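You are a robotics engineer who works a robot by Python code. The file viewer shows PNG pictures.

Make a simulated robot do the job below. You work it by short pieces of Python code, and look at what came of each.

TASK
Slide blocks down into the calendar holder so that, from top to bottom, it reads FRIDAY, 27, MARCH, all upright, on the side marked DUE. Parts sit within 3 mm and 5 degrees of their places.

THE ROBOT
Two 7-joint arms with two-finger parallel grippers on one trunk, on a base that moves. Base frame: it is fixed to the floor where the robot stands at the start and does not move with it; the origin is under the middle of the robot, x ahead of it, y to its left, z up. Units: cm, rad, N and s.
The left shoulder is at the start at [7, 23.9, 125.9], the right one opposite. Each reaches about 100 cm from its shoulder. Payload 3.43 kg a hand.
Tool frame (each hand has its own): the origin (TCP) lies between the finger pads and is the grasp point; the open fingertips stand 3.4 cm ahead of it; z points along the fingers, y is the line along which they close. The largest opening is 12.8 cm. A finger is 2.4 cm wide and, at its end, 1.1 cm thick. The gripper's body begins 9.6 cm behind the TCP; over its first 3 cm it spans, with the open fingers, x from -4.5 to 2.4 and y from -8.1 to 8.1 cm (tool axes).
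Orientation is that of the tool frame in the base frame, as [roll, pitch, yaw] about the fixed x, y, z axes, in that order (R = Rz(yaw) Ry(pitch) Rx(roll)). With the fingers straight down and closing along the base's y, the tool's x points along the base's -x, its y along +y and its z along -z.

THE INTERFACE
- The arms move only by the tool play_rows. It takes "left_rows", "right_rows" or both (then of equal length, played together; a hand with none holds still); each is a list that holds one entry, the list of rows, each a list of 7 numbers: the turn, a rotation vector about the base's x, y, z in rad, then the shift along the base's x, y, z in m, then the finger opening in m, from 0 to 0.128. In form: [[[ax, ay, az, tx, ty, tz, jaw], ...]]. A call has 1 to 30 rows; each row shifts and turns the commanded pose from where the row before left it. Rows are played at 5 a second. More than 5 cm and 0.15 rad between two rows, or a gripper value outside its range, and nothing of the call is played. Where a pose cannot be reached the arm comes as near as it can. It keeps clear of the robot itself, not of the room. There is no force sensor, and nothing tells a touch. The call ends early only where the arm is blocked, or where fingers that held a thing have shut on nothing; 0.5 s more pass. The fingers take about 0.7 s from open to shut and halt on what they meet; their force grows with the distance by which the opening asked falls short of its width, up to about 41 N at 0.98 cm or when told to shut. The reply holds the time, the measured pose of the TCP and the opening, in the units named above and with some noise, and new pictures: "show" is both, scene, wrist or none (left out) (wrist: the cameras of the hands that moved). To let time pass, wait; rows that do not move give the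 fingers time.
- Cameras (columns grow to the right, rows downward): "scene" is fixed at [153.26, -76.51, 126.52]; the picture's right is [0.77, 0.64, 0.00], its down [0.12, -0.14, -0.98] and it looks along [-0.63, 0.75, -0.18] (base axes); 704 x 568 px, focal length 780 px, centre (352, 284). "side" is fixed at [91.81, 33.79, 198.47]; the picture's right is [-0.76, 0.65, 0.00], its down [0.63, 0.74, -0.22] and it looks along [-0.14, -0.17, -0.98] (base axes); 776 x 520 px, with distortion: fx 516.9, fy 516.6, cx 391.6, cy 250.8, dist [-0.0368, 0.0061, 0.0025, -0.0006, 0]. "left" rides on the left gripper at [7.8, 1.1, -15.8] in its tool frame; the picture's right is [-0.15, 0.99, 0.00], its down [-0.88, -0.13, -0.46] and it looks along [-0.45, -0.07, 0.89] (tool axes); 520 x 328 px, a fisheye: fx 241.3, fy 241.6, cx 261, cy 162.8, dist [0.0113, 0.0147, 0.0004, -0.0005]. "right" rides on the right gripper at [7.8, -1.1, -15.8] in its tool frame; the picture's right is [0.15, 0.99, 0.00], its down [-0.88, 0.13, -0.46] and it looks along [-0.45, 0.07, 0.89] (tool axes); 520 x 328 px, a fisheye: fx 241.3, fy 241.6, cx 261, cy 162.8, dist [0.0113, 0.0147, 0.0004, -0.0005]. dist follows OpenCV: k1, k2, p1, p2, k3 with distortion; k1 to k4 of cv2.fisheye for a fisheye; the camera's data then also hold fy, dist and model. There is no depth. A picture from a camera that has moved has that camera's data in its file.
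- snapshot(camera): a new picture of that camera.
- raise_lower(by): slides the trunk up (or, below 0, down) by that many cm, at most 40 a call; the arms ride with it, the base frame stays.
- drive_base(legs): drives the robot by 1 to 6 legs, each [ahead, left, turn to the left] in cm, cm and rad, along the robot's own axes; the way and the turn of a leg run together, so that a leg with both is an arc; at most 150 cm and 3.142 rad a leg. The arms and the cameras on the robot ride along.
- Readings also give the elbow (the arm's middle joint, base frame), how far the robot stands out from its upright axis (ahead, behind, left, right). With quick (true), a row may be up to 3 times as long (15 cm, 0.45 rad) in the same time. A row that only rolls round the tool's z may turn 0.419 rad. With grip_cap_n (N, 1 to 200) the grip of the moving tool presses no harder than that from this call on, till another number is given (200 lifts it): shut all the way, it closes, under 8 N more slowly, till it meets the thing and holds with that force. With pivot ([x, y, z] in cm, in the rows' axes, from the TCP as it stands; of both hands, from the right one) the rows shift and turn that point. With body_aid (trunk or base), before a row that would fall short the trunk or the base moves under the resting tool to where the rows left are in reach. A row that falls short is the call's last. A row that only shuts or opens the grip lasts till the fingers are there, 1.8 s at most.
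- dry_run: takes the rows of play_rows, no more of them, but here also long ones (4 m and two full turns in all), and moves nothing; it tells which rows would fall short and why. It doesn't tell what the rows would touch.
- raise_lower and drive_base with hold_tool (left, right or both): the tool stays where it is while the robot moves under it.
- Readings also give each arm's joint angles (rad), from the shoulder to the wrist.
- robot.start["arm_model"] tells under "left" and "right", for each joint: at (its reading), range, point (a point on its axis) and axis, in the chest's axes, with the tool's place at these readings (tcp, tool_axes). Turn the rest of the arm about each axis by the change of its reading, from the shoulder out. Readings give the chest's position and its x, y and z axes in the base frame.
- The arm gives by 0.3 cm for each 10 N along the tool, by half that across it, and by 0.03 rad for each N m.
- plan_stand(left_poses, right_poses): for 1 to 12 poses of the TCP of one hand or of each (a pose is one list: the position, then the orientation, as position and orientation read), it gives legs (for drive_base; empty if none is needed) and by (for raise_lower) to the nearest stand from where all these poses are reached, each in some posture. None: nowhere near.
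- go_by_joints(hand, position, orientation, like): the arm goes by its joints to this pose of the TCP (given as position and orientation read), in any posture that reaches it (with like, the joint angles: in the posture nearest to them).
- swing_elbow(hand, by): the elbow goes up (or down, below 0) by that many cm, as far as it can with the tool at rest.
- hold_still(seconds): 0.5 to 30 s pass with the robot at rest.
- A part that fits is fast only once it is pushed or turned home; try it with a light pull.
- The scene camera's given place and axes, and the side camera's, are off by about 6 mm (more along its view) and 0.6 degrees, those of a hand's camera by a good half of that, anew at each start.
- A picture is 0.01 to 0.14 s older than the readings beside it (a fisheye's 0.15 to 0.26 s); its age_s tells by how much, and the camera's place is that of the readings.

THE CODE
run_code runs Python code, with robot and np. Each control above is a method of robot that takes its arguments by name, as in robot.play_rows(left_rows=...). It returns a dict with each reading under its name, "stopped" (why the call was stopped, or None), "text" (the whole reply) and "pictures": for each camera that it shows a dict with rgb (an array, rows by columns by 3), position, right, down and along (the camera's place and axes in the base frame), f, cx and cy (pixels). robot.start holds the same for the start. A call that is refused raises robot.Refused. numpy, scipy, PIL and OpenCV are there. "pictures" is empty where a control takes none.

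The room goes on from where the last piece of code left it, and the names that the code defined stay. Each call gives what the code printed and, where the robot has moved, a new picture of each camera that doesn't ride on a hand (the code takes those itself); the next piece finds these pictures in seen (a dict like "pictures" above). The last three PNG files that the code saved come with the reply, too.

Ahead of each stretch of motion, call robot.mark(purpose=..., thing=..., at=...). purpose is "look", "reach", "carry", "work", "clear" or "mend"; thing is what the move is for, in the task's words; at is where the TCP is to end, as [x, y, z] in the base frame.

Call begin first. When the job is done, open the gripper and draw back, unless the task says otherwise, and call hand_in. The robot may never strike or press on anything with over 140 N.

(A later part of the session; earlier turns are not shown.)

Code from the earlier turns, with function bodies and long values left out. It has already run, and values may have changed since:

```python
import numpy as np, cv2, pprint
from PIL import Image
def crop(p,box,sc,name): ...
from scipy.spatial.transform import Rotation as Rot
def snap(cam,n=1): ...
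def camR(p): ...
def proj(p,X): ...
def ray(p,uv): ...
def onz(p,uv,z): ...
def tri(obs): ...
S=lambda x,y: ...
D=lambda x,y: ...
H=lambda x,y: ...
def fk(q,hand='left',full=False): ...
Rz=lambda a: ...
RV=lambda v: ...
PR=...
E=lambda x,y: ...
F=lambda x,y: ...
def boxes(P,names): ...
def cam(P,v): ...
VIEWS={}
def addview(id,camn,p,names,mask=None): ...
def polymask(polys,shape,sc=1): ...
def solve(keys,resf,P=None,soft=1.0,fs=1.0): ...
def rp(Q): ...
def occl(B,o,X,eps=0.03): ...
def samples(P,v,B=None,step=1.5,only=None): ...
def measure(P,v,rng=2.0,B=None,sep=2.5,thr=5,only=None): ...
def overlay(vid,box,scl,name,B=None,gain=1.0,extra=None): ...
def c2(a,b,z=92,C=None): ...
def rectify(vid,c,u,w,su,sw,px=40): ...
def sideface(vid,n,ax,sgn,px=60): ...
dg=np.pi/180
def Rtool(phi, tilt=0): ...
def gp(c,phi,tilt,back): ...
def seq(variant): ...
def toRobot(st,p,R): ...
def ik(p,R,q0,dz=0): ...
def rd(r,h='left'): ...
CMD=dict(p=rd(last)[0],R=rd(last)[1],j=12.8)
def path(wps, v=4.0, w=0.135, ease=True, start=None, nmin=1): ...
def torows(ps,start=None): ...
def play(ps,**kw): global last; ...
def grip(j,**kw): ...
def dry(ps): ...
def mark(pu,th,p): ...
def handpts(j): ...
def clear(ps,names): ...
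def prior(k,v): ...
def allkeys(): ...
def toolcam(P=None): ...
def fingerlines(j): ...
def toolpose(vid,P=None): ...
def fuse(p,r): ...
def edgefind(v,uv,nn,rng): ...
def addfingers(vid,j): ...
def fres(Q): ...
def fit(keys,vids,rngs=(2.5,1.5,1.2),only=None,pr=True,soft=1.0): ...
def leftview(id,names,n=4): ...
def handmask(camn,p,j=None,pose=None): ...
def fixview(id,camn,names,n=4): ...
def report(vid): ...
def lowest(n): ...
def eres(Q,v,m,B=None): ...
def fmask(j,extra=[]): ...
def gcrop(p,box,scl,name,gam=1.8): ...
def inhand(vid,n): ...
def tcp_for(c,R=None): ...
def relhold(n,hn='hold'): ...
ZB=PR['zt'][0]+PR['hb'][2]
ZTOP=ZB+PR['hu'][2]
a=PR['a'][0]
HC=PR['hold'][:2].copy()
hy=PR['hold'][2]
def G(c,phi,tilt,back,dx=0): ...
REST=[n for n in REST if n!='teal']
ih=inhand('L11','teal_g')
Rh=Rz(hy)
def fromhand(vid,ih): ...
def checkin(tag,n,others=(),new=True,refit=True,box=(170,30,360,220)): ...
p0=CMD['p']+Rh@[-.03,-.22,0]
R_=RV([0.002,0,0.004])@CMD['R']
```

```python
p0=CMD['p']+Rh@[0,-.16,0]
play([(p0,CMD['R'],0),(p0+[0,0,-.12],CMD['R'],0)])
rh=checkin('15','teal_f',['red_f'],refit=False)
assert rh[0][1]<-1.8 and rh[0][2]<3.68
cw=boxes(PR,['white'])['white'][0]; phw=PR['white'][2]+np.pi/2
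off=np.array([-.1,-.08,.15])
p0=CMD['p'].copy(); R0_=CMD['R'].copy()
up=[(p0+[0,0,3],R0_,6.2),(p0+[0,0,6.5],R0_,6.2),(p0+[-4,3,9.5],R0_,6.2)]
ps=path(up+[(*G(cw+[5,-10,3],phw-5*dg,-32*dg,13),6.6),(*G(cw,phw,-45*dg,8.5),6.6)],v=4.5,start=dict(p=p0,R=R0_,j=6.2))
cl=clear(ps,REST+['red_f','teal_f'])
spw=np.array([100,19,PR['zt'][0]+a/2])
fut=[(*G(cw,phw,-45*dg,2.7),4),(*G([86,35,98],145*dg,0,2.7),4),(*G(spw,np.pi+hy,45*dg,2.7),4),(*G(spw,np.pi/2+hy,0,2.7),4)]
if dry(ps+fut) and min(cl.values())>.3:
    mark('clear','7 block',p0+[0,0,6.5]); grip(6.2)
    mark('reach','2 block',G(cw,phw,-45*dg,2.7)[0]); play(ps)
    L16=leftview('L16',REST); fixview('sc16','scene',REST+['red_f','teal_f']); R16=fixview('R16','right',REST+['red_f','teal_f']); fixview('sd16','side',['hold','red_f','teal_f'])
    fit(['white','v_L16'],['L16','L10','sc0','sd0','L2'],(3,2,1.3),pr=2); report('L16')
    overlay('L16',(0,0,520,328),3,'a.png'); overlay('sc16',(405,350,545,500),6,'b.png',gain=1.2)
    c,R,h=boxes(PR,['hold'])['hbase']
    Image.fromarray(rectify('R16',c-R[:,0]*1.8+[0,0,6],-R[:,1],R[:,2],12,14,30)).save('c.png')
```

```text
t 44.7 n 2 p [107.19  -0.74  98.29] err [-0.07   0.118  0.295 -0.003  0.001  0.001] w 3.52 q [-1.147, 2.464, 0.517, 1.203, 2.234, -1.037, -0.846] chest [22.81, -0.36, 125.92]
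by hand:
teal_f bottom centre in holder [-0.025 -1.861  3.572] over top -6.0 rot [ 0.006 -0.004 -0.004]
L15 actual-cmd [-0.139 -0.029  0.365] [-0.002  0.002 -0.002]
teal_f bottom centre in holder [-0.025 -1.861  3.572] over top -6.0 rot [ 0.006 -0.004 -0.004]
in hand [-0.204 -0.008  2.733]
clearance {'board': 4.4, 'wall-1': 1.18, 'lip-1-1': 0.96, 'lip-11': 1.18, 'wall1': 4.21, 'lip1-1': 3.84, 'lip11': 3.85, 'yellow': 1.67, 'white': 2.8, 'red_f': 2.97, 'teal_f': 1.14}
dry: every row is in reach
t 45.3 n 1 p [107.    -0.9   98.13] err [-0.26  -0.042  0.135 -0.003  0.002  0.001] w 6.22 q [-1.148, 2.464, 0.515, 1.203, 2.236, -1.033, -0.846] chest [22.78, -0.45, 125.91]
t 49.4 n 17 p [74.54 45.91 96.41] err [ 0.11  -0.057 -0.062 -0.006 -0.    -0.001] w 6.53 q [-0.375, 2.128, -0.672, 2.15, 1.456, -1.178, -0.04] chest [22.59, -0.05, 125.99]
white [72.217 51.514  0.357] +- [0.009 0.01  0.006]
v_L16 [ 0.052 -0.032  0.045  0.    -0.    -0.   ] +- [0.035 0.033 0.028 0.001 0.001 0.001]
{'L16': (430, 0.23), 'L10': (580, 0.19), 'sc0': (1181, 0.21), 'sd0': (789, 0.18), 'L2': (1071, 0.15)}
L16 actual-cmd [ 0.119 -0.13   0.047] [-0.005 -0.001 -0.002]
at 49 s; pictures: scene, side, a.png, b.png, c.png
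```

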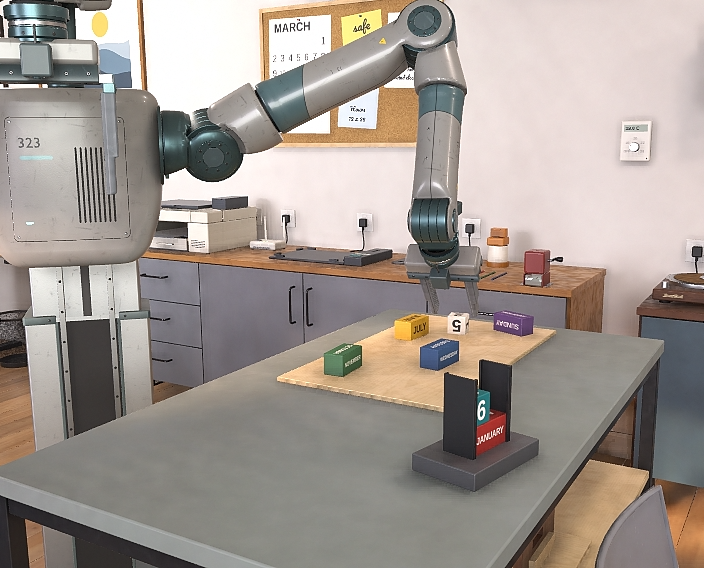

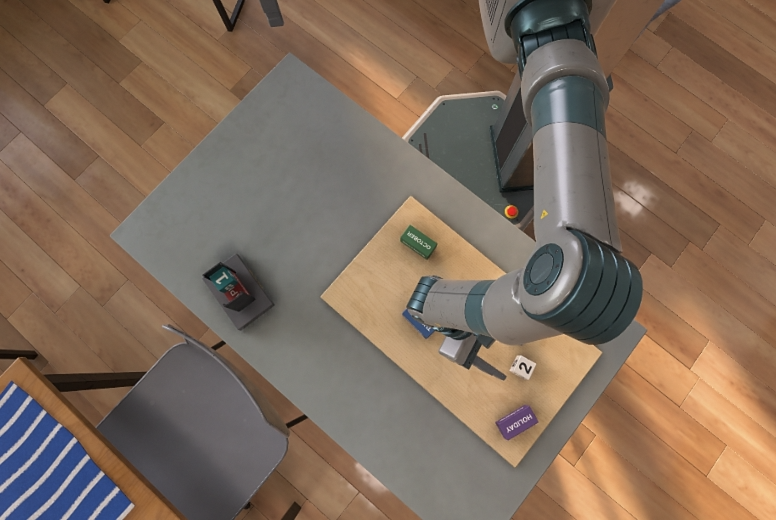

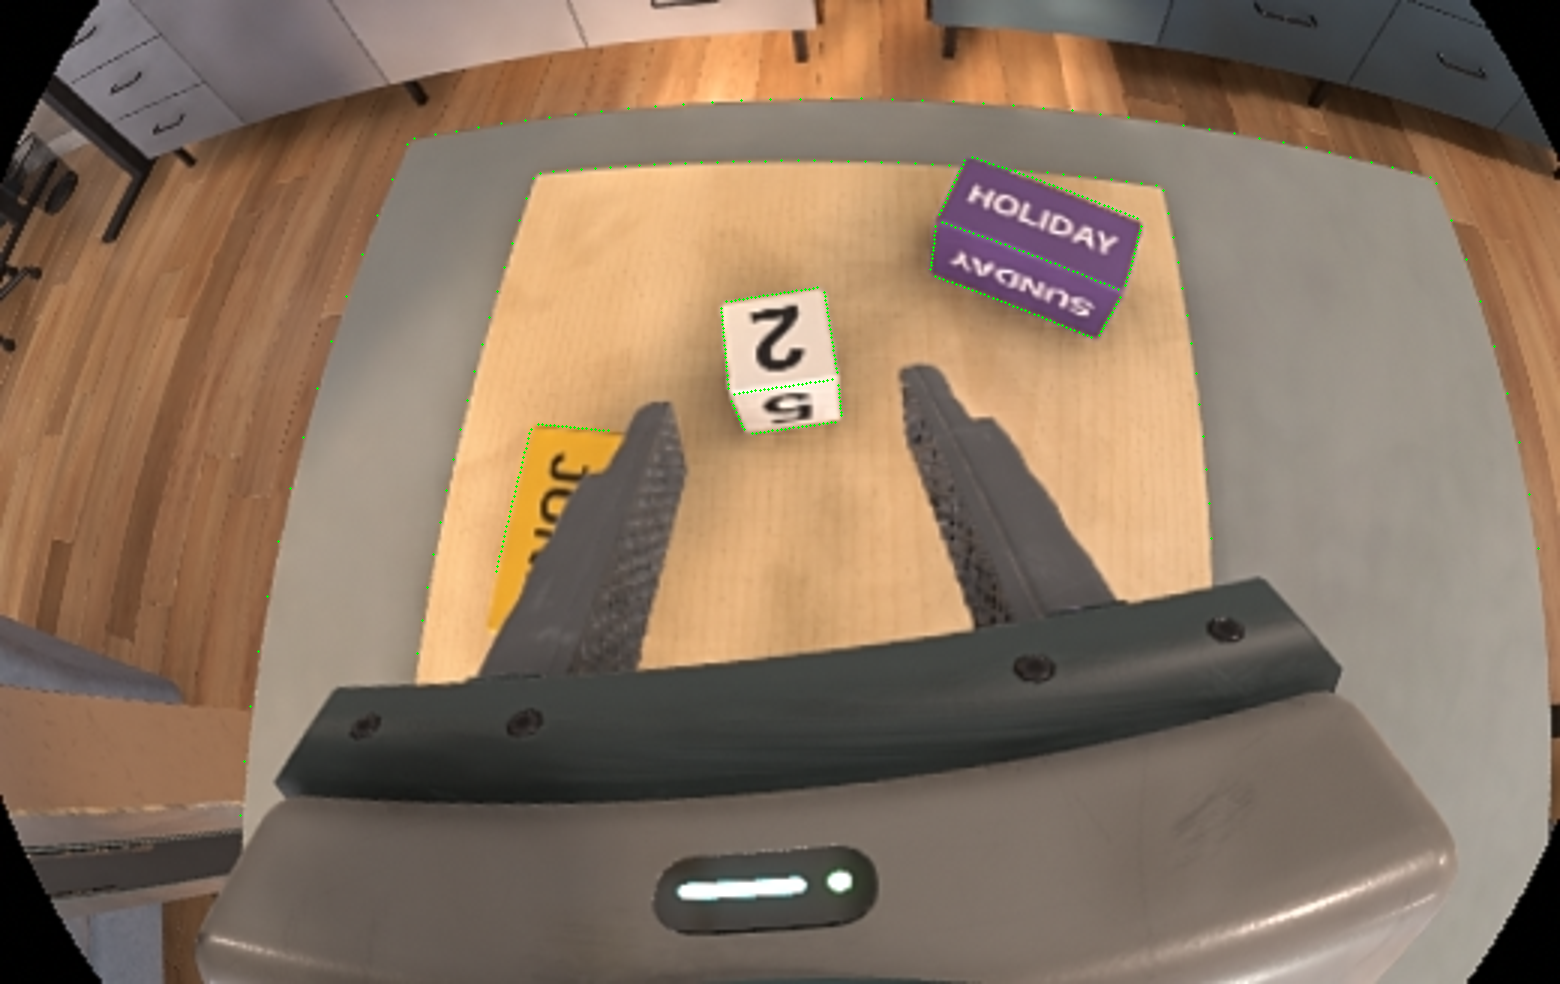

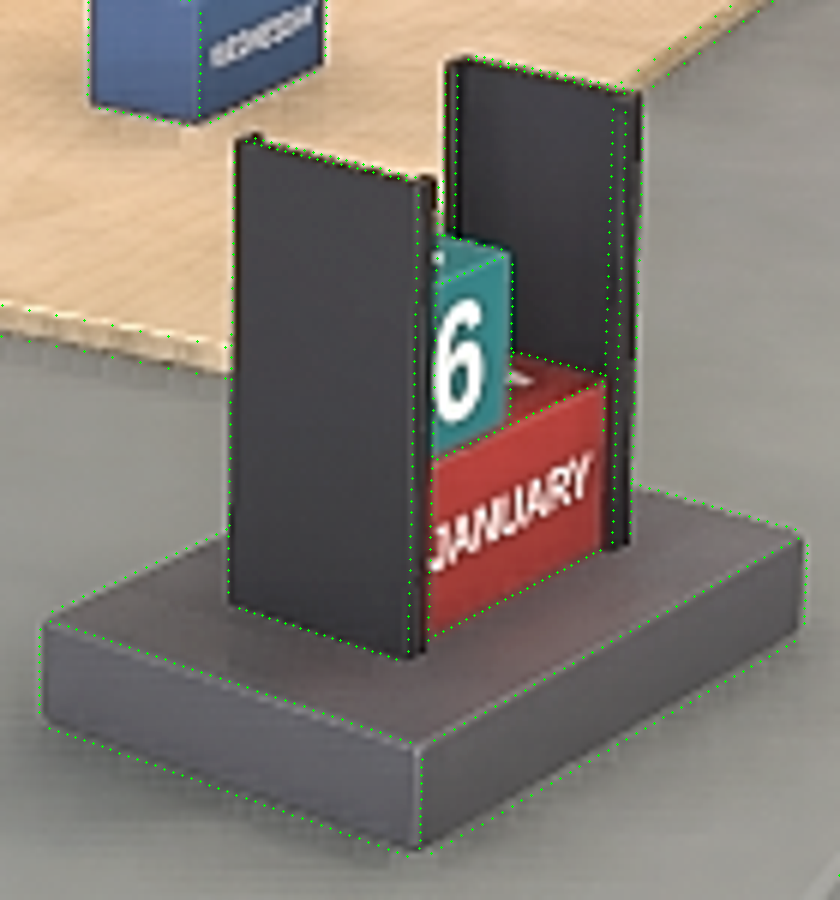

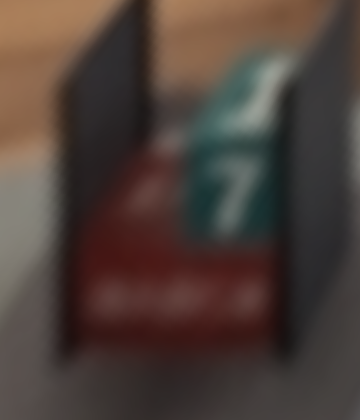

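```python
fit(['teal_f'],['sc16','sd16'],(1.5,),soft=.04); relhold('teal_f')
cw=boxes(PR,['white'])['white'][0]; phw=PR['white'][2]+np.pi/2
off=np.array([.05,-.1,.12]); g=G(cw,phw,-45*dg,2.8)
REST=[n for n in REST if n!='white']
spw=np.array([69.6,55.5,cw[2]])
def rollpath(): return path([(*G(cw+[-.3,.5,2.2],phw,-41*dg,2.8),0),(*G((cw+spw)/2+[0,0,3.2],phw,0,2.8),0),(*G(spw+[0,0,2.2],phw,40*dg,2.8),0),(*G(spw+[0,0,.7],phw,45*dg,2.8),0)],w=.148,start=dict(p=g[0],R=g[1],j=0))
ps0=path([(*g,5.6)],v=2.3); ps=rollpath()
cl=clear(ps0+[(p,R,3.6) for p,R,_ in ps],REST)
hv=np.r_[HC,ZTOP+a/2+.5]+Rh@[0,1.82,0]
fut=[(*G(spw,phw+45*dg,20*dg,3.3),7.5),(*G(spw,phw+90*dg,0,2.7),6),(*G(hv,1.5*np.pi+hy,0,2.7),4),(*G(hv-[0,0,6.5],1.5*np.pi+hy,0,2.7),4)]
clear(fut,REST)
if dry(ps0+ps+fut) and min(cl.values())>.25:
    play(ps0); r=grip(0,grip_cap_n=15); assert 3.2<r['left_width']<3.8
    PR['white_g']=PR['white'].copy(); leftview('L17',REST+['white_g']); fit(['white_g','v_L17'],['L17'],(3,2,1.3),pr=2); report('L17'); ih=inhand('L17','white_g'); print(ih)
    mark('carry','2 block',G(spw,phw,45*dg,2.8)[0]); play(ps)
    L18=leftview('L18',REST+['white_h']); PR['white_h']=fromhand('L18',ih); fixview('sc18','scene',REST+['white_h'])
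    fit(['v_L18'],['L18'],(3,2,1.3),only=REST,pr=False); PR['white_h']=fromhand('L18',ih); print('gap',lowest('white_h')-PR['zt'][0]-PR['tb'][0])
    fit(['white_h','v_L18'],['L18','sc18'],(2,1.3),pr=2); report('L18'); print('gap',lowest('white_h')-PR['zt'][0]-PR['tb'][0])
    overlay('L18',(0,0,520,328),3,'a.png'); Image.fromarray(sideface('L18','purple',1,1,80)).save('b.png')
```

```text
teal_f [107.115  -1.08   95.663   0.016  -0.027  -1.616] +- [0.026 0.027 0.029 0.017 0.021 0.023]
{'sc16': (1176, 0.23), 'sd16': (126, 0.08)}
teal_f bottom centre in holder [ 0.018 -1.887  3.608] over top -5.97 rot [-0.006 -0.027  0.003]
clearance {'table': 1.2, 'board': 0.4, 'yellow': 0.61, 'purple': 3.58}
clearance {'table': 1.77, 'board': 0.97, 'hbase': 4.55, 'wall-1': 4.4, 'lip-1-1': 4.02, 'lip-11': 4.02, 'wall1': 0.57, 'lip1-1': 0.18, 'lip11': 0.18, 'yellow': 3.48, 'purple': 4.36}
dry: every row is in reach
t 50.7 n 4 p [72.99 49.78 92.54] err [ 0.131  0.021  0.068 -0.003  0.002  0.002] w 5.61 q [-0.398, 2.053, -0.766, 2.103, 1.347, -1.114, -0.017] chest [22.59, -0.02, 125.99]
t 53.1 n 1 p [73.   49.76 92.55] err [ 0.141  0.001  0.078 -0.004  0.003  0.001] w 3.54 q [-0.396, 2.053, -0.766, 2.103, 1.347, -1.114, -0.017] chest [22.58, -0.02, 125.99]
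white_g [72.156 51.503  0.363] +- [0.027 0.018 0.011]
v_L17 [ 0.025 -0.011  0.018 -0.001  0.     0.002] +- [0.032 0.03  0.021 0.001 0.001 0.001]
{'L17': (404, 0.23)}
L17 actual-cmd [ 0.043 -0.088  0.137] [-0.004  0.004  0.004]
(array([-0.007, -0.04 ,  2.81 ]), array([[ 0.005,  0.709,  0.705],
       [ 1.   , -0.002, -0.006],
       [-0.003,  0.705, -0.709]]))
t 56.4 n 13 p [68.74 57.39 93.25] err [-0.118 -0.065  0.078 -0.003  0.001  0.003] w 3.54 q [1.487, 2.353, -2.063, 1.395, 2.59, -1.243, -1.997] chest [22.54, 0.04, 125.79]
gap [0.732 0.737 0.747 0.751]
white_h [69.487 55.518 91.344 -1.535 -0.302  0.294] +- [0.062 0.062 0.023 0.013 0.065 0.032]
v_L18 [ 0.072 -0.115  0.009 -0.002 -0.     0.001] +- [0.031 0.021 0.025 0.001 0.001 0.001]
{'L18': (504, 0.23), 'sc18': (1002, 0.23)}
L18 actual-cmd [-0.108 -0.102  0.156] [-0.004  0.     0.004]
gap [0.694 0.722 0.743 0.771]
at 56 s; pictures: scene, side, a.png, b.png
```

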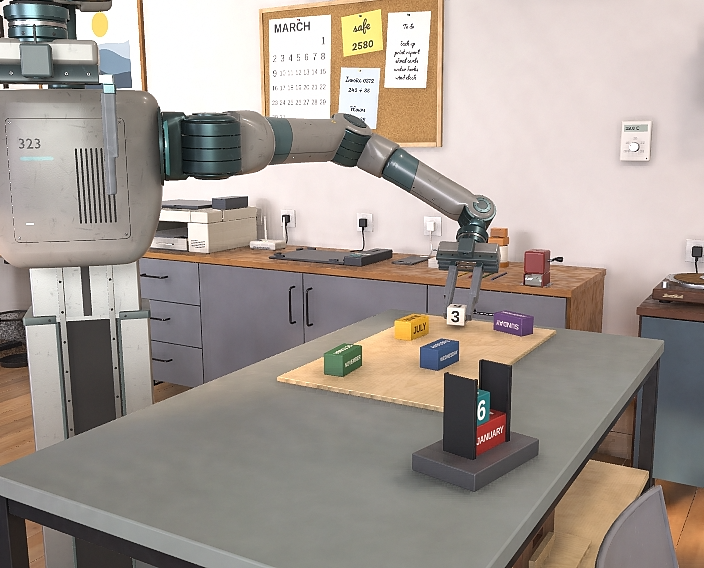

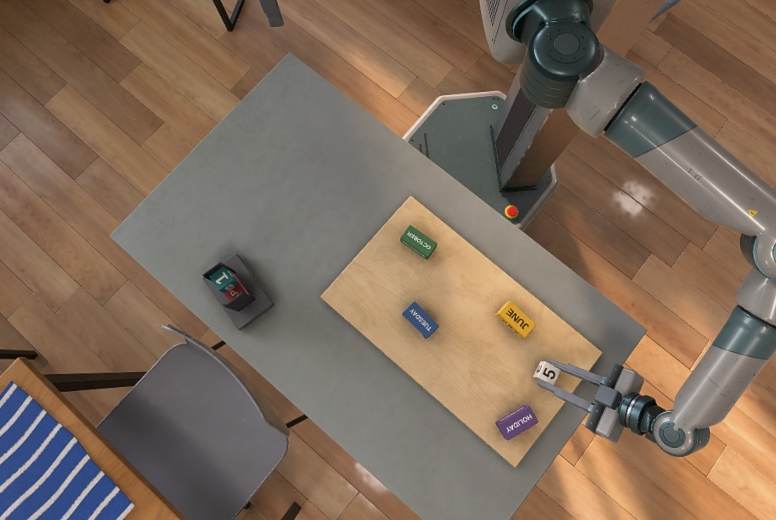

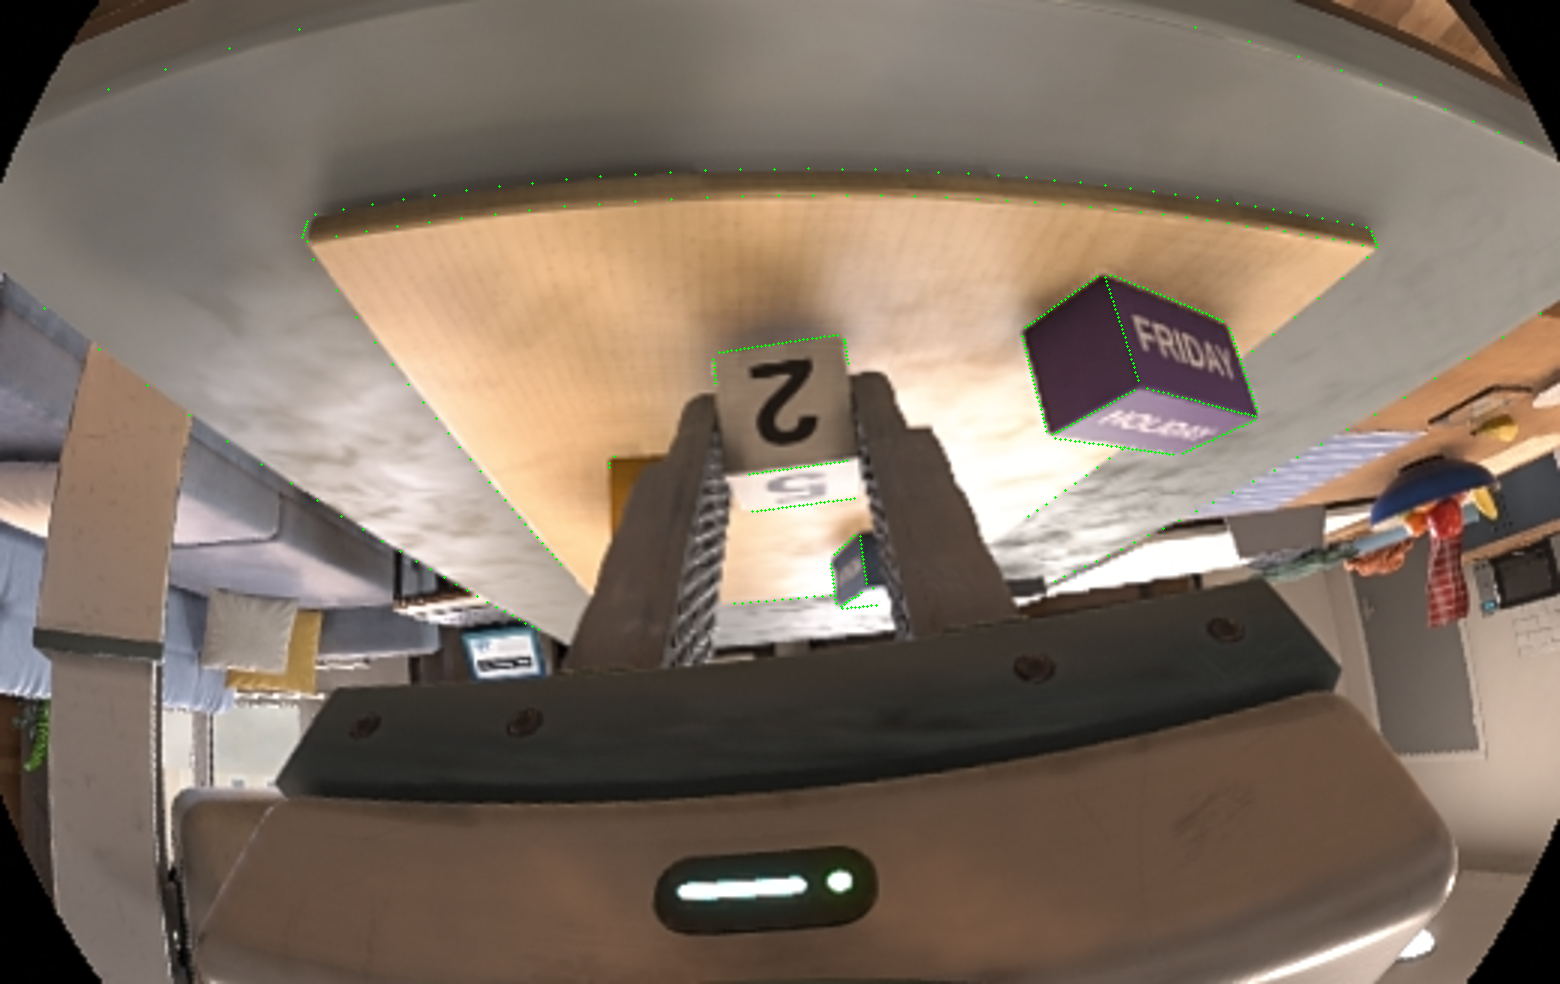

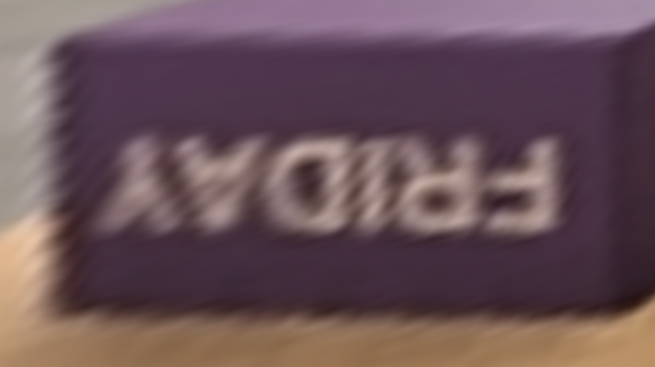

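```python
play(path([(CMD['p']+[0,0,-.76],CMD['R'],0)],v=0.7))
cb=np.r_[PR['white_h'][:2],cw[2]]; PR['white_s']=np.r_[cb[:2],phw]
off=np.array([-.05,-.08,.15]); g=G(cb,phw+90*dg,0,2.7,.25)
mark('reach','2 block',g[0]); grip(7.0)
leftview('L19',REST+['white_s']); fixview('sc19','scene',['white_s']); fixview('sd19','side',['white_s'])
fit(['white_s','v_L19'],['L19','sc19','sd19'],(3,2,1.3),pr=2); report('L19')
cb=boxes(PR,['white_s'])['white_s'][0]; ph=PR['white_s'][2]; g=G(cb,ph+90*dg,0,2.7,.25); g=(g[0],RV([.004,0,0])@g[1])
ps=path([(*G(cb+[0,0,.7],ph+4*dg,42*dg,3.0),7.4),(*G(cb+[0,0,1.3],ph+35*dg,24*dg,3.0),7.8),(*G(cb+[0,0,.7],ph+70*dg,7*dg,2.8,.15),7.2),(*g,5.6)],w=.145)
cl=clear(ps,REST+['white_s'])
if dry(ps) and min(cl.values())>.4:
    play(ps)
    leftview('L20',REST+['white_s']); fit(['white_s','v_L20'],['L20','L19','sc19','sd19'],(3,2,1.3),pr=2); report('L20'); print(inhand('L20','white_s'))
    overlay('L20',(0,0,520,328),3,'a.png')
```

```text
t 57.4 n 3 p [68.65 57.38 92.57] err [-0.208 -0.075  0.158 -0.003  0.001  0.003] w 3.54 q [1.503, 2.349, -2.079, 1.388, 2.585, -1.237, -2.0] chest [22.54, 0.07, 125.78]
t 58.4 n 1 p [68.62 57.37 92.52] err [-0.238 -0.085  0.108 -0.003  0.003  0.001] w 7.0 q [1.504, 2.349, -2.079, 1.388, 2.583, -1.239, -2.0] chest [22.53, 0.05, 125.78]
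white_s [69.426 55.465  1.926] +- [0.017 0.022 0.009]
v_L19 [ 0.085 -0.139  0.004 -0.002  0.001  0.001] +- [0.028 0.019 0.02  0.001 0.001 0.001]
{'L19': (566, 0.26), 'sc19': (66, 0.19), 'sd19': (47, 0.08)}
L19 actual-cmd [-0.123 -0.197  0.152] [-0.004  0.004  0.003]
clearance {'table': 1.72, 'board': 0.93, 'yellow': 3.11, 'purple': 2.4, 'white_s': 0.94}
dry: every row is in reach
t 61.8 n 14 p [69.12 55.37 93.31] err [-0.121 -0.088  0.148 -0.001 -0.001 -0.001] w 5.72 q [0.258, 2.217, -1.644, 1.955, 2.445, -0.314, 0.016] chest [22.73, -0.12, 125.76]
white_s [69.418 55.459  1.924] +- [0.009 0.012 0.005]
v_L20 [ 0.009 -0.002  0.001 -0.002 -0.    -0.002] +- [0.02  0.02  0.02  0.001 0.001 0.   ]
{'L20': (669, 0.22), 'L19': (566, 0.27), 'sc19': (65, 0.23), 'sd19': (47, 0.1)}
L20 actual-cmd [-0.132 -0.145  0.182] [-0.002 -0.001 -0.005]
(array([-0.336,  0.027,  2.732]), array([[ 0.002,  1.   , -0.001],
       [ 1.   , -0.002,  0.001],
       [ 0.001, -0.001, -1.   ]]))
at 62 s; pictures: scene, side, a.png
```

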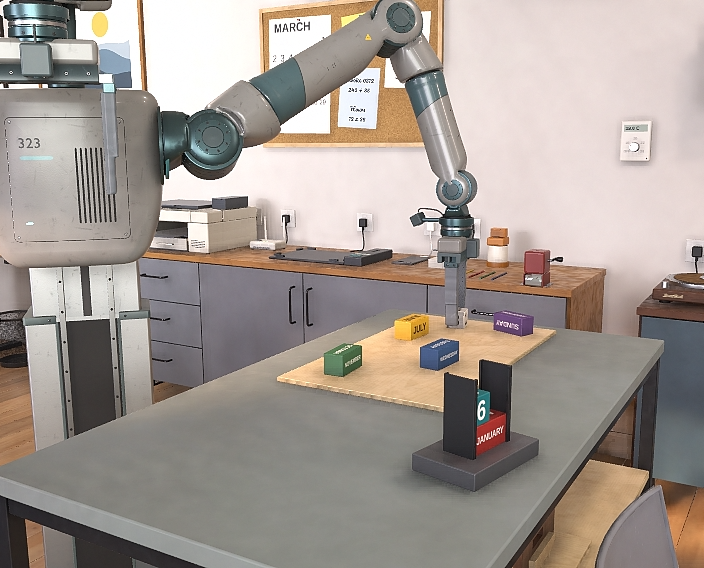

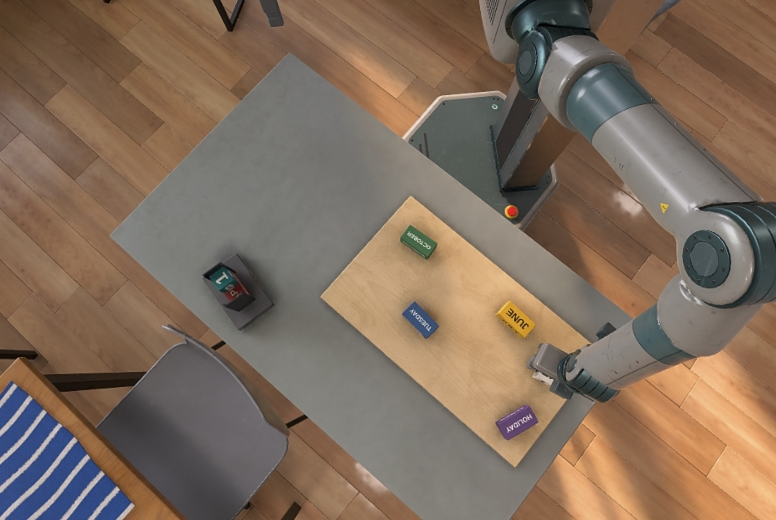

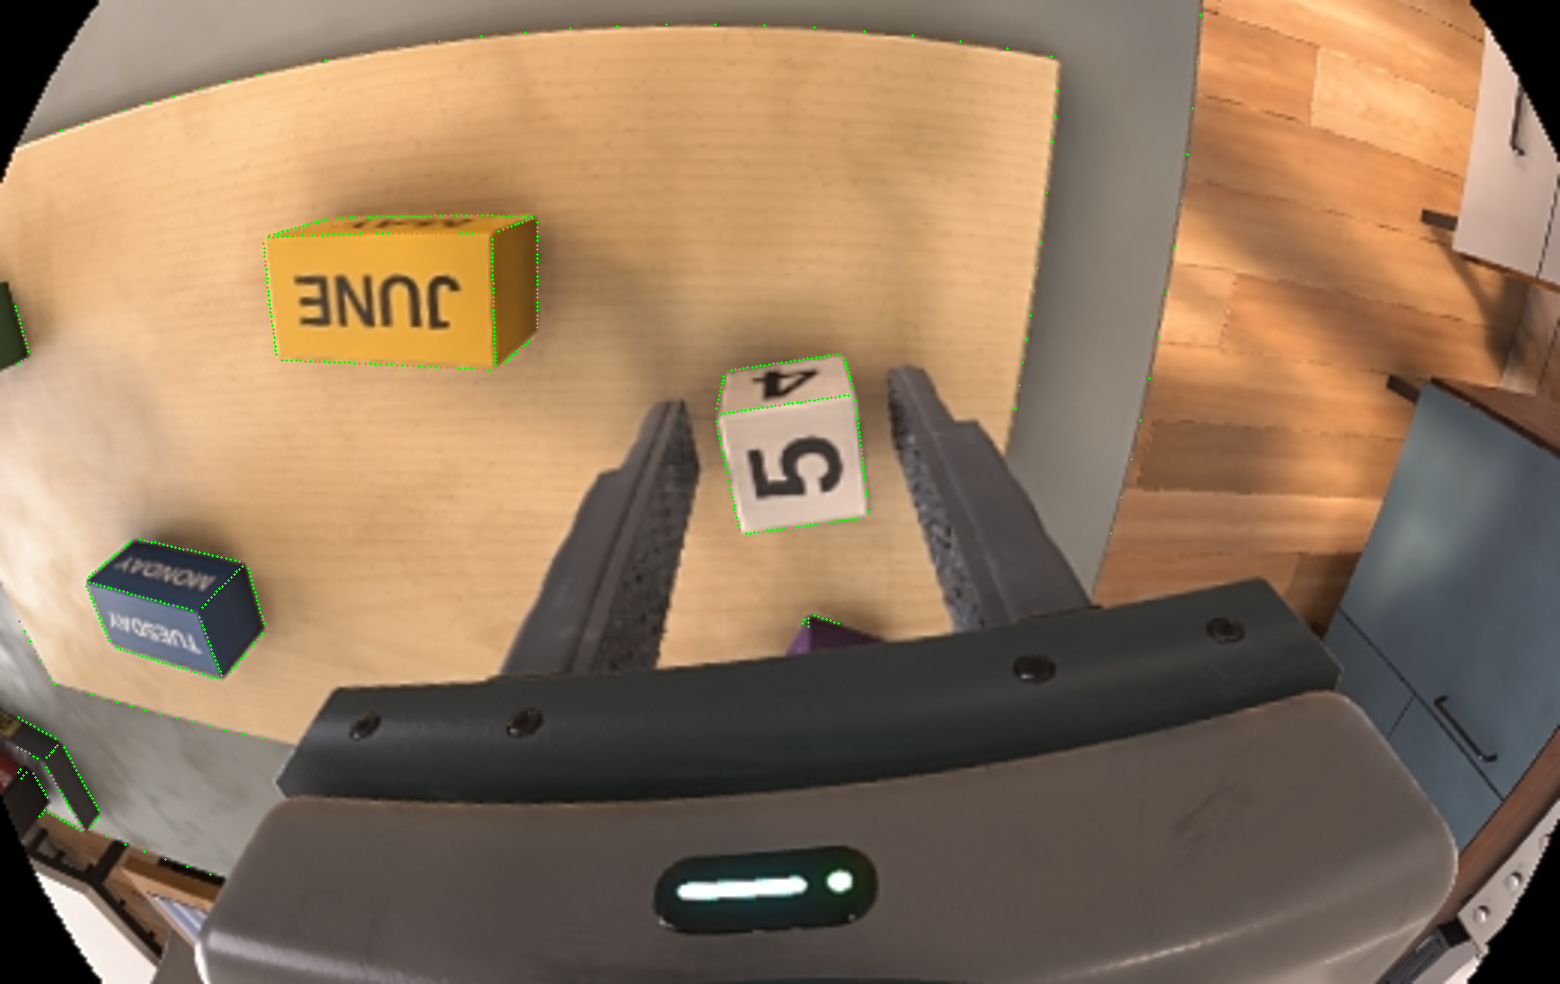

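```python
r=grip(0,grip_cap_n=15); assert 3.2<r['left_width']<3.8
PR['white_sg']=PR['white_s'].copy(); leftview('L21',REST+['white_sg'])
fit(['white_sg','v_L21'],['L21'],(3,2,1.3),pr=2); report('L21'); ih=inhand('L21','white_sg'); print(ih)
off=np.array([-.15,-.15,.2]); Rg=RV([.003,-.005,0])@Rtool(1.5*np.pi+hy)
hov=np.r_[HC,ZTOP+a/2+.55]+Rh@[0,1.78,0]
ps=path([(tcp_for(cb+[.4,-.7,5.5],CMD['R']),CMD['R'],0),(tcp_for([88,30,hov[2]+1.5],Rtool(235*dg)),Rtool(235*dg),0),(tcp_for(hov+[-2,2.5,1.8]),Rg,0),(tcp_for(hov),Rg,0)],v=4.3)
ps.insert(-1,(ps[-1][0]*.7+ps[-2][0]*.3+[0,0,.25],Rg,0))
cl=clear([(p,R,3.6) for p,R,_ in ps],REST)
if dry(ps+[(ps[-1][0]-[0,0,6.5],Rg,0)]):
    mark('carry','2 block',tcp_for(np.r_[hov[:2],ZB+1.5*a])); play(ps)
    rh=checkin('22','white_i',['red_f','teal_f'])
```

```text
t 64.1 n 1 p [69.15 55.35 93.3 ] err [-0.091 -0.108  0.138 -0.002 -0.    -0.001] w 3.54 q [0.265, 2.217, -1.646, 1.951, 2.445, -0.323, 0.014] chest [22.72, -0.12, 125.76]
white_sg [69.45  55.388  1.906] +- [0.02  0.035 0.012]
v_L21 [ 0.105  0.025 -0.032 -0.001  0.001 -0.001] +- [0.021 0.022 0.022 0.001 0.001 0.001]
{'L21': (591, 0.21)}
L21 actual-cmd [-0.059 -0.107  0.181] [-0.004  0.001 -0.003]
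(array([-0.266, -0.06 ,  2.731]), array([[-0.017,  1.   ,  0.001],
       [ 1.   ,  0.017,  0.001],
       [ 0.001,  0.001, -1.   ]]))
clearance {'table': 3.6, 'board': 2.8, 'wall-1': 4.41, 'lip-1-1': 4.05, 'lip-11': 4.05, 'wall1': 1.68, 'lip1-1': 1.53, 'lip11': 1.55}
dry: every row is in reach
t 68.7 n 20 p [107.31   2.44 104.83] err [-0.076 -0.01   0.119  0.006 -0.     0.005] w 3.54 q [-0.993, 2.433, 0.433, 1.237, 2.278, -1.11, 2.238] chest [22.78, -0.3, 125.99]
by hand:
white_i bottom centre in holder [-0.015  1.951 10.1  ] over top 0.52 rot [ 0.009 -0.003 -0.019]
white_i [107.265   2.77  102.156  -0.011   0.031   3.089] +- [0.034 0.02  0.024 0.033 0.009 0.014]
v_L22 [-0.037 -0.011  0.057  0.001  0.002 -0.005] +- [0.03  0.028 0.034 0.001 0.001 0.001]
{'L22': (480, 0.2), 'sc22': (487, 0.2)}
L22 actual-cmd [-0.156 -0.006  0.188] [ 0.006  0.001 -0.001]
white_i bottom centre in holder [-0.054  1.941 10.101] over top 0.52 rot [-0.02  -0.008 -0.004]
in hand [-0.302 -0.01   2.746]
at 69 s; pictures: scene, side, a.png, b.png
```

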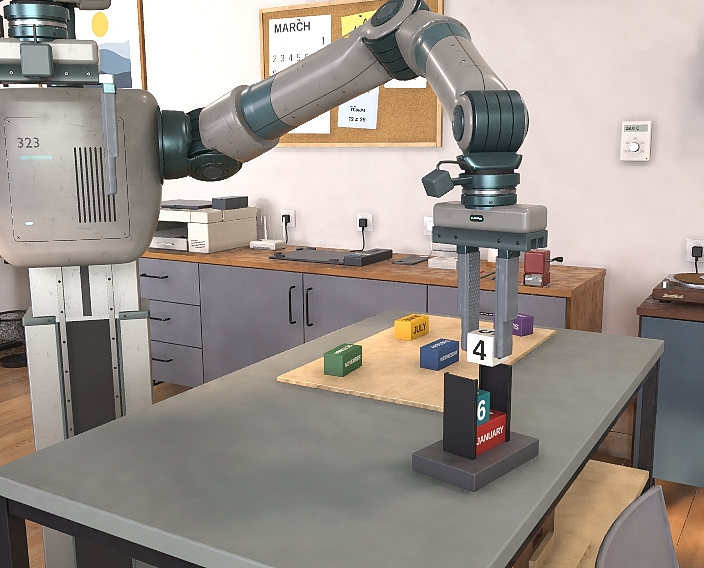

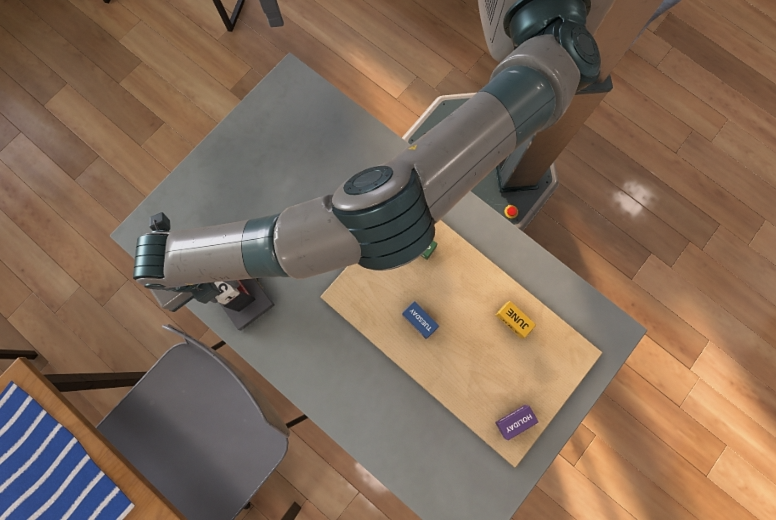

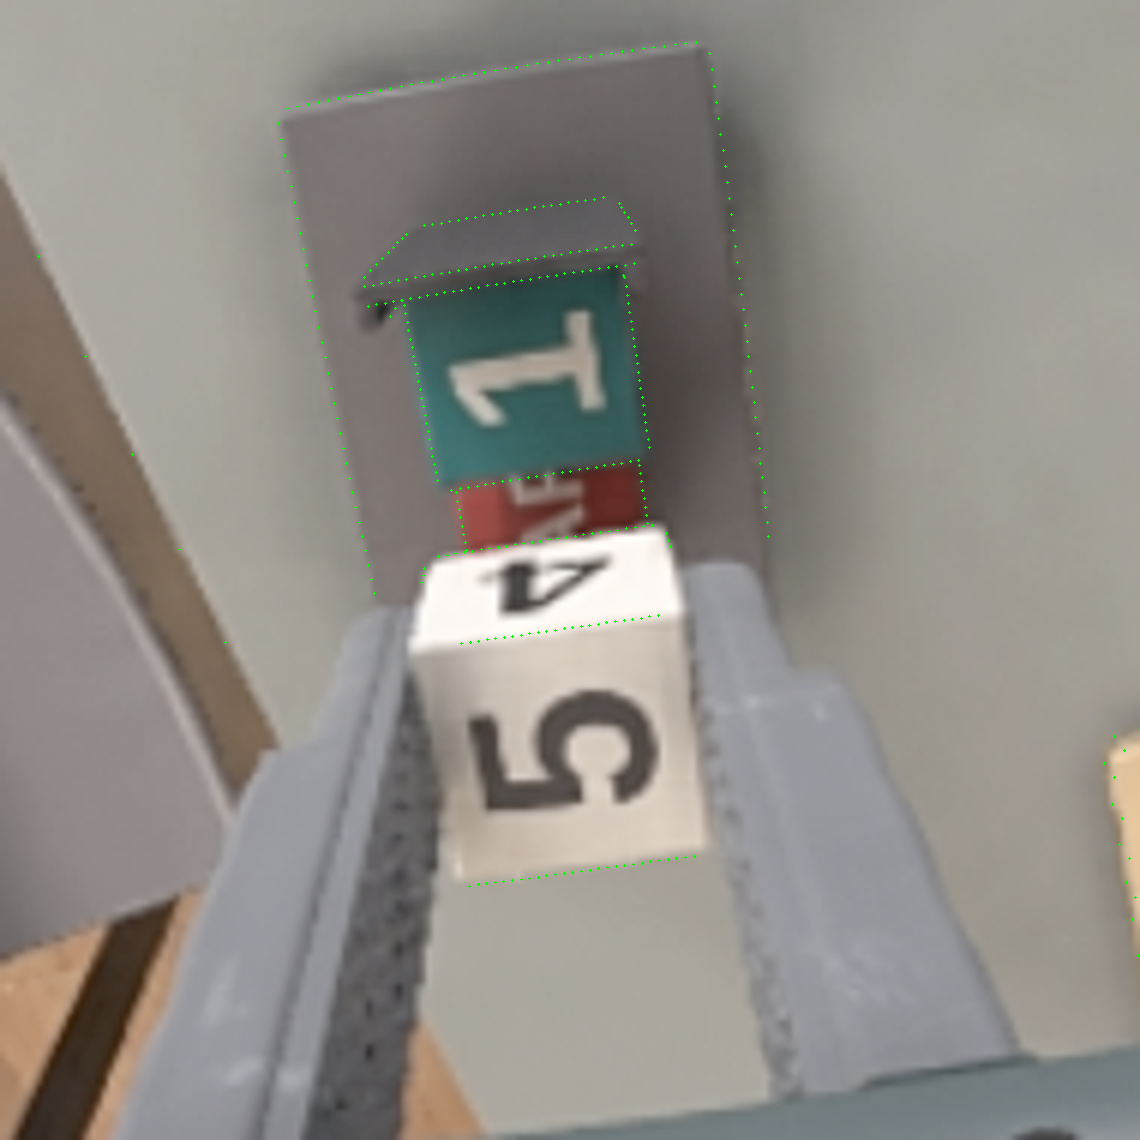

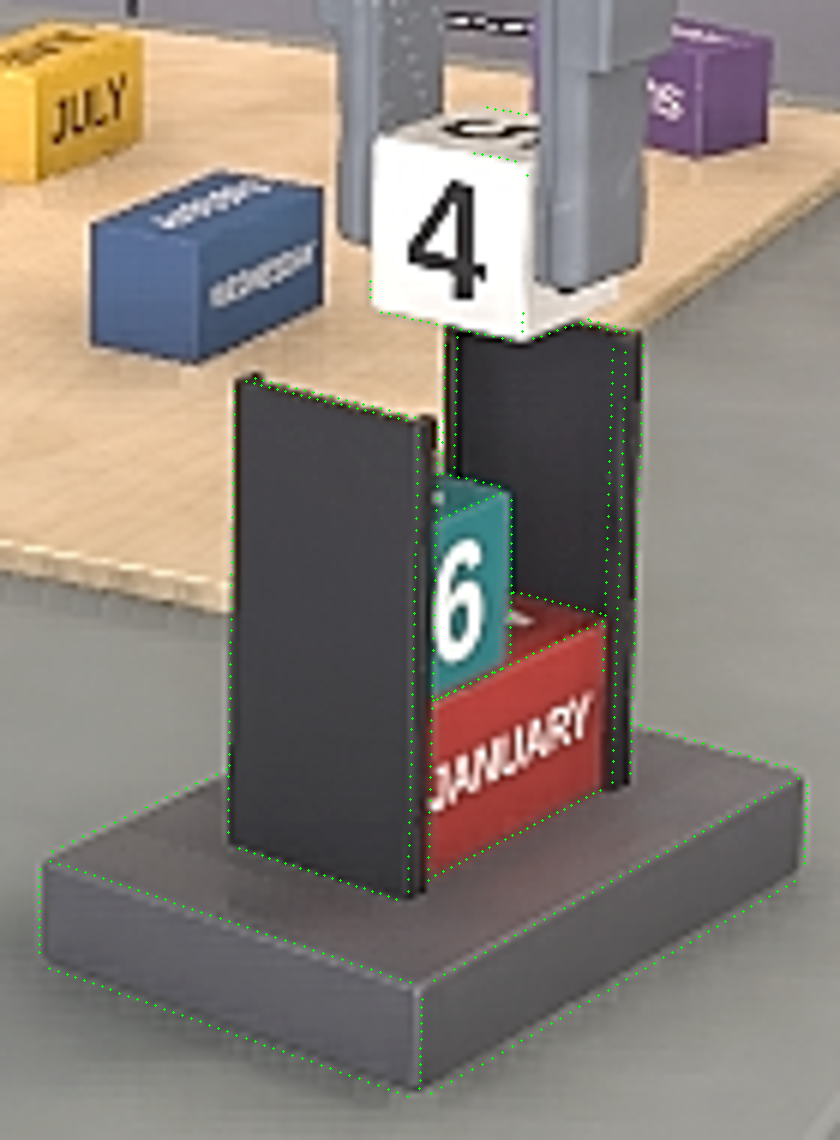

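```python
ih=(np.array([-.28,-.01,2.735]),np.round(ih[1]))
R_=RV([-.005,0.002,0.002])@CMD['R']; p0=CMD['p']+Rh@[.04,-.19,0]
play([(p0+[0,0,-z],R_,0) for z in(.1,.25,.5,.9,1.5,2.1,2.5)])
rh=checkin('23','white_j',['red_f','teal_f'])
```

```text
t 70.6 n 7 p [107.35   2.21 102.5 ] err [-0.067 -0.048  0.289  0.002 -0.002  0.   ] w 3.54 q [-1.035, 2.431, 0.44, 1.236, 2.278, -1.07, 2.238] chest [22.77, -0.3, 125.99]
by hand:
white_j bottom centre in holder [-0.012  1.661  7.689] over top -1.89 rot [-0.001 -0.003  0.003]
white_j [107.325   2.463  99.75    0.015   0.055   3.099] +- [0.043 0.034 0.032 0.041 0.017 0.017]
v_L23 [-0.034 -0.023  0.033 -0.001 -0.001 -0.   ] +- [0.028 0.025 0.036 0.001 0.001 0.001]
{'L23': (459, 0.2), 'sc23': (477, 0.21)}
L23 actual-cmd [-0.146 -0.081  0.279] [ 0.001 -0.001  0.001]
white_j bottom centre in holder [-0.008  1.609  7.696] over top -1.88 rot [-0.036  0.009  0.006]
in hand [-0.29  -0.031  2.74 ]
at 71 s; pictures: scene, side, a.png, b.png
```

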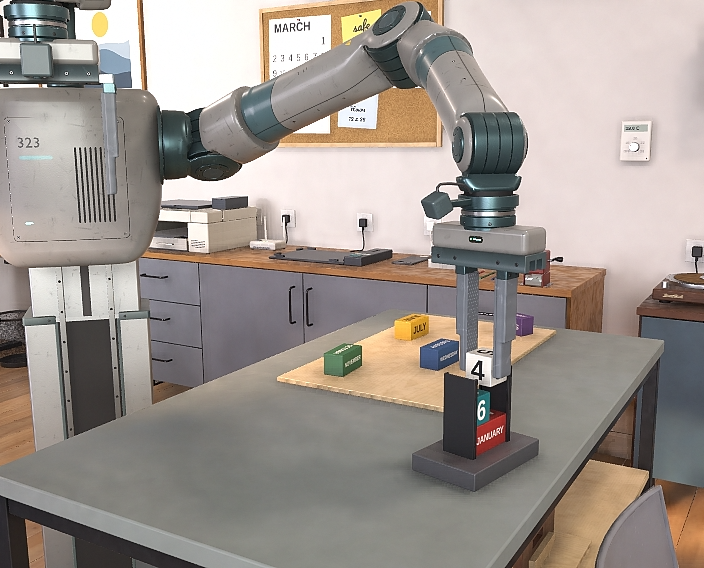

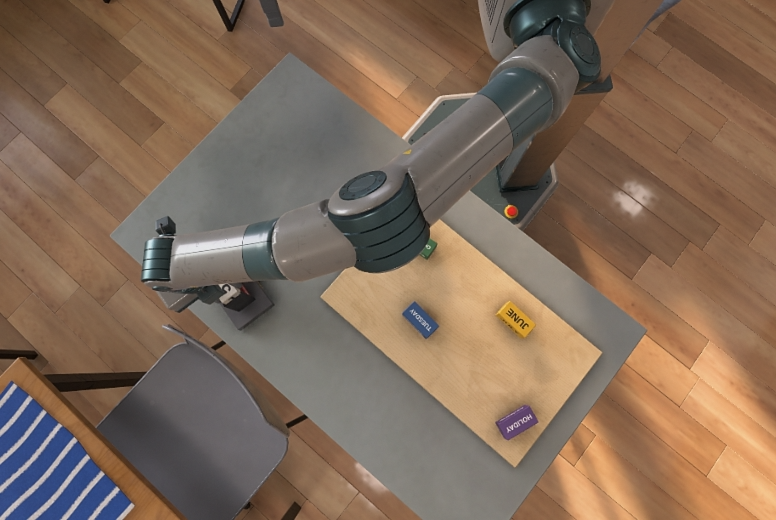

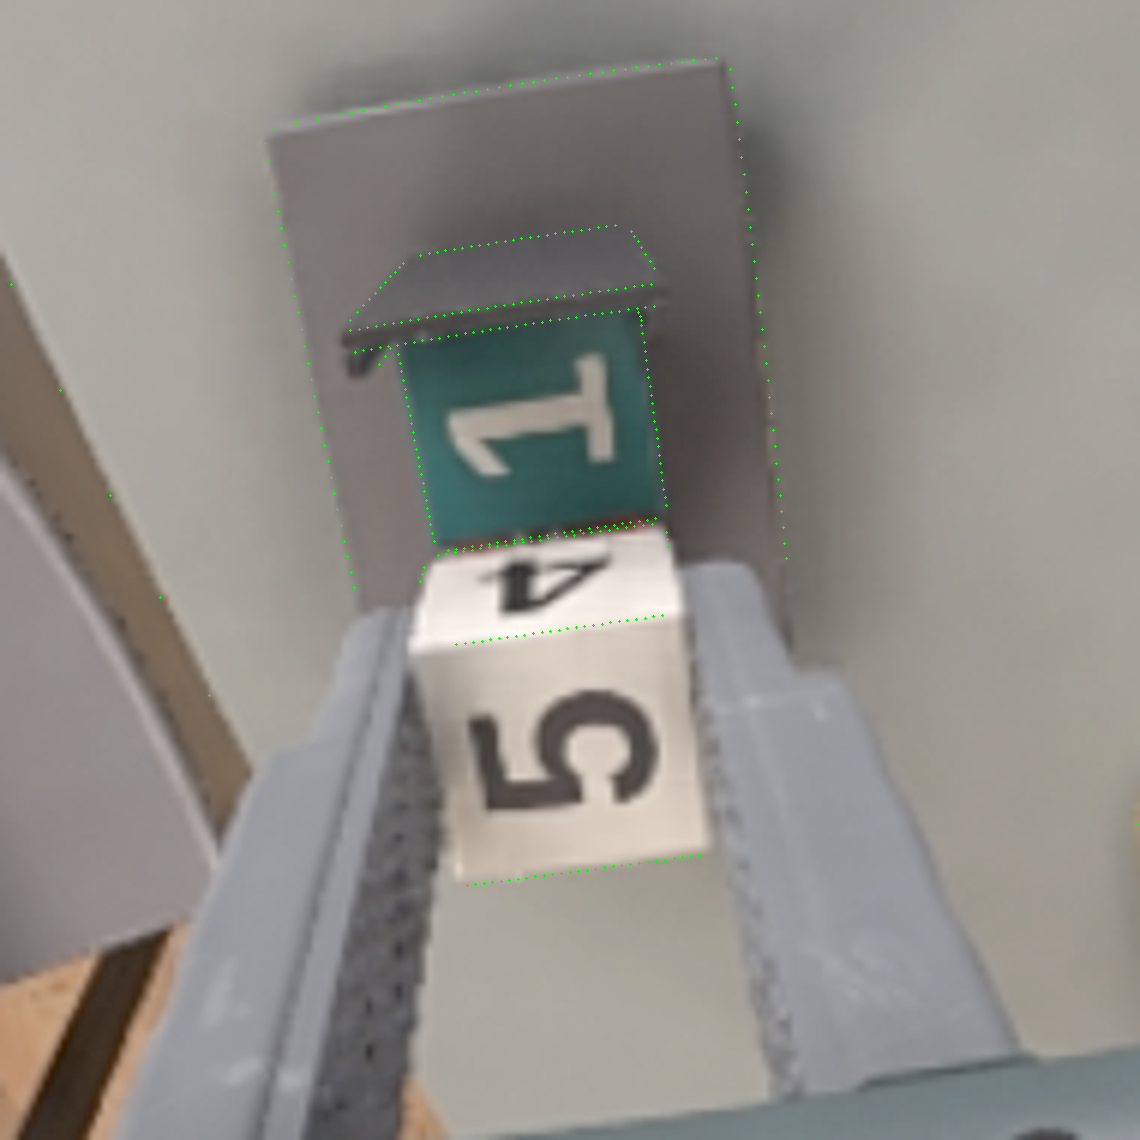

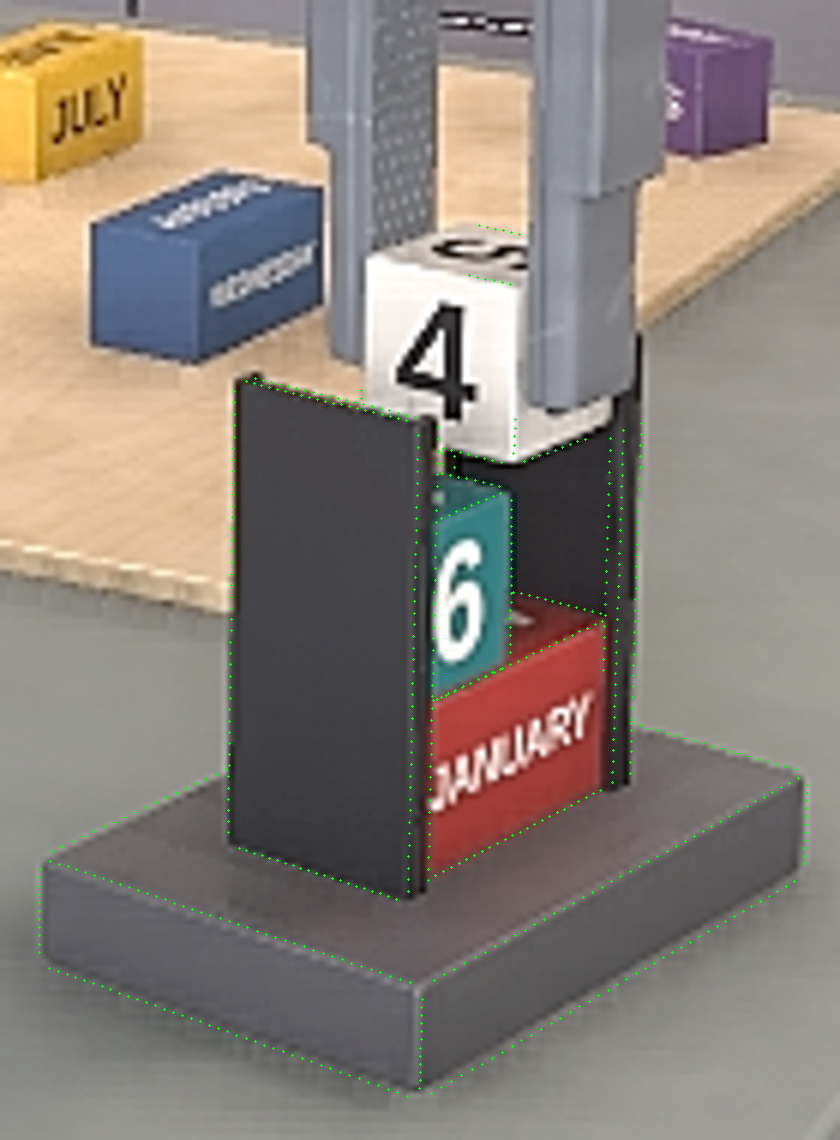

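```python
R_=CMD['R']; p0=CMD['p']+Rh@[.01,.2,0]
play([(p0+[0,0,-z],R_,0) for z in(.05,.2,.5,.85,1.2)])
rh=checkin('24','white_k',['red_f','teal_f'],refit=False)
d=np.abs(VIEWS['L24']['p']['rgb'][140:175,245:285].astype(float)/VIEWS['L24']['p']['rgb'][140:175,245:285].mean()-VIEWS['L23']['p']['rgb'][140:175,245:285]/VIEWS['L23']['p']['rgb'][140:175,245:285].mean()).mean(); print('diff',d)
if rh[0][2]<6.65 and d<.06:
    p0=CMD['p']+Rh@[-rh[0][0]*.5,(1.83-rh[0][1])*.6,0]
    play(path([(p0+[0,0,-(rh[0][2]-3.56)],R_,0)],v=1.1))
    rh=checkin('25','white_f',['red_f','teal_f'],refit=False)
```

```text
t 71.9 n 5 p [107.35   2.36 101.31] err [-0.087 -0.097  0.299 -0.    -0.001 -0.001] w 3.54 q [-1.051, 2.426, 0.438, 1.239, 2.272, -1.051, 2.236] chest [22.77, -0.33, 125.99]
by hand:
white_k bottom centre in holder [0.039 1.846 6.613] over top -2.96 rot [-0.001 -0.004  0.002]
L24 actual-cmd [-0.112 -0.094  0.392] [ 0.    -0.001  0.   ]
white_k bottom centre in holder [0.039 1.846 6.613] over top -2.96 rot [-0.001 -0.004  0.002]
in hand [-0.28  -0.01   2.735]
diff 0.006213241247580278
t 73.2 n 5 p [107.3    2.39  98.39] err [-0.117 -0.059  0.431  0.004 -0.001  0.001] w 3.54 q [-1.107, 2.429, 0.443, 1.23, 2.267, -1.007, 2.239] chest [22.73, -0.3, 126.0]
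by hand:
white_f bottom centre in holder [-0.039  1.831  3.603] over top -5.97 rot [-0.    -0.006  0.002]
L25 actual-cmd [-0.18  -0.102  0.435] [ 0.001 -0.003 -0.   ]
white_f bottom centre in holder [-0.039  1.831  3.603] over top -5.97 rot [-0.    -0.006  0.002]
in hand [-0.28  -0.01   2.735]
at 73 s; pictures: scene, side, a.png, b.png
```

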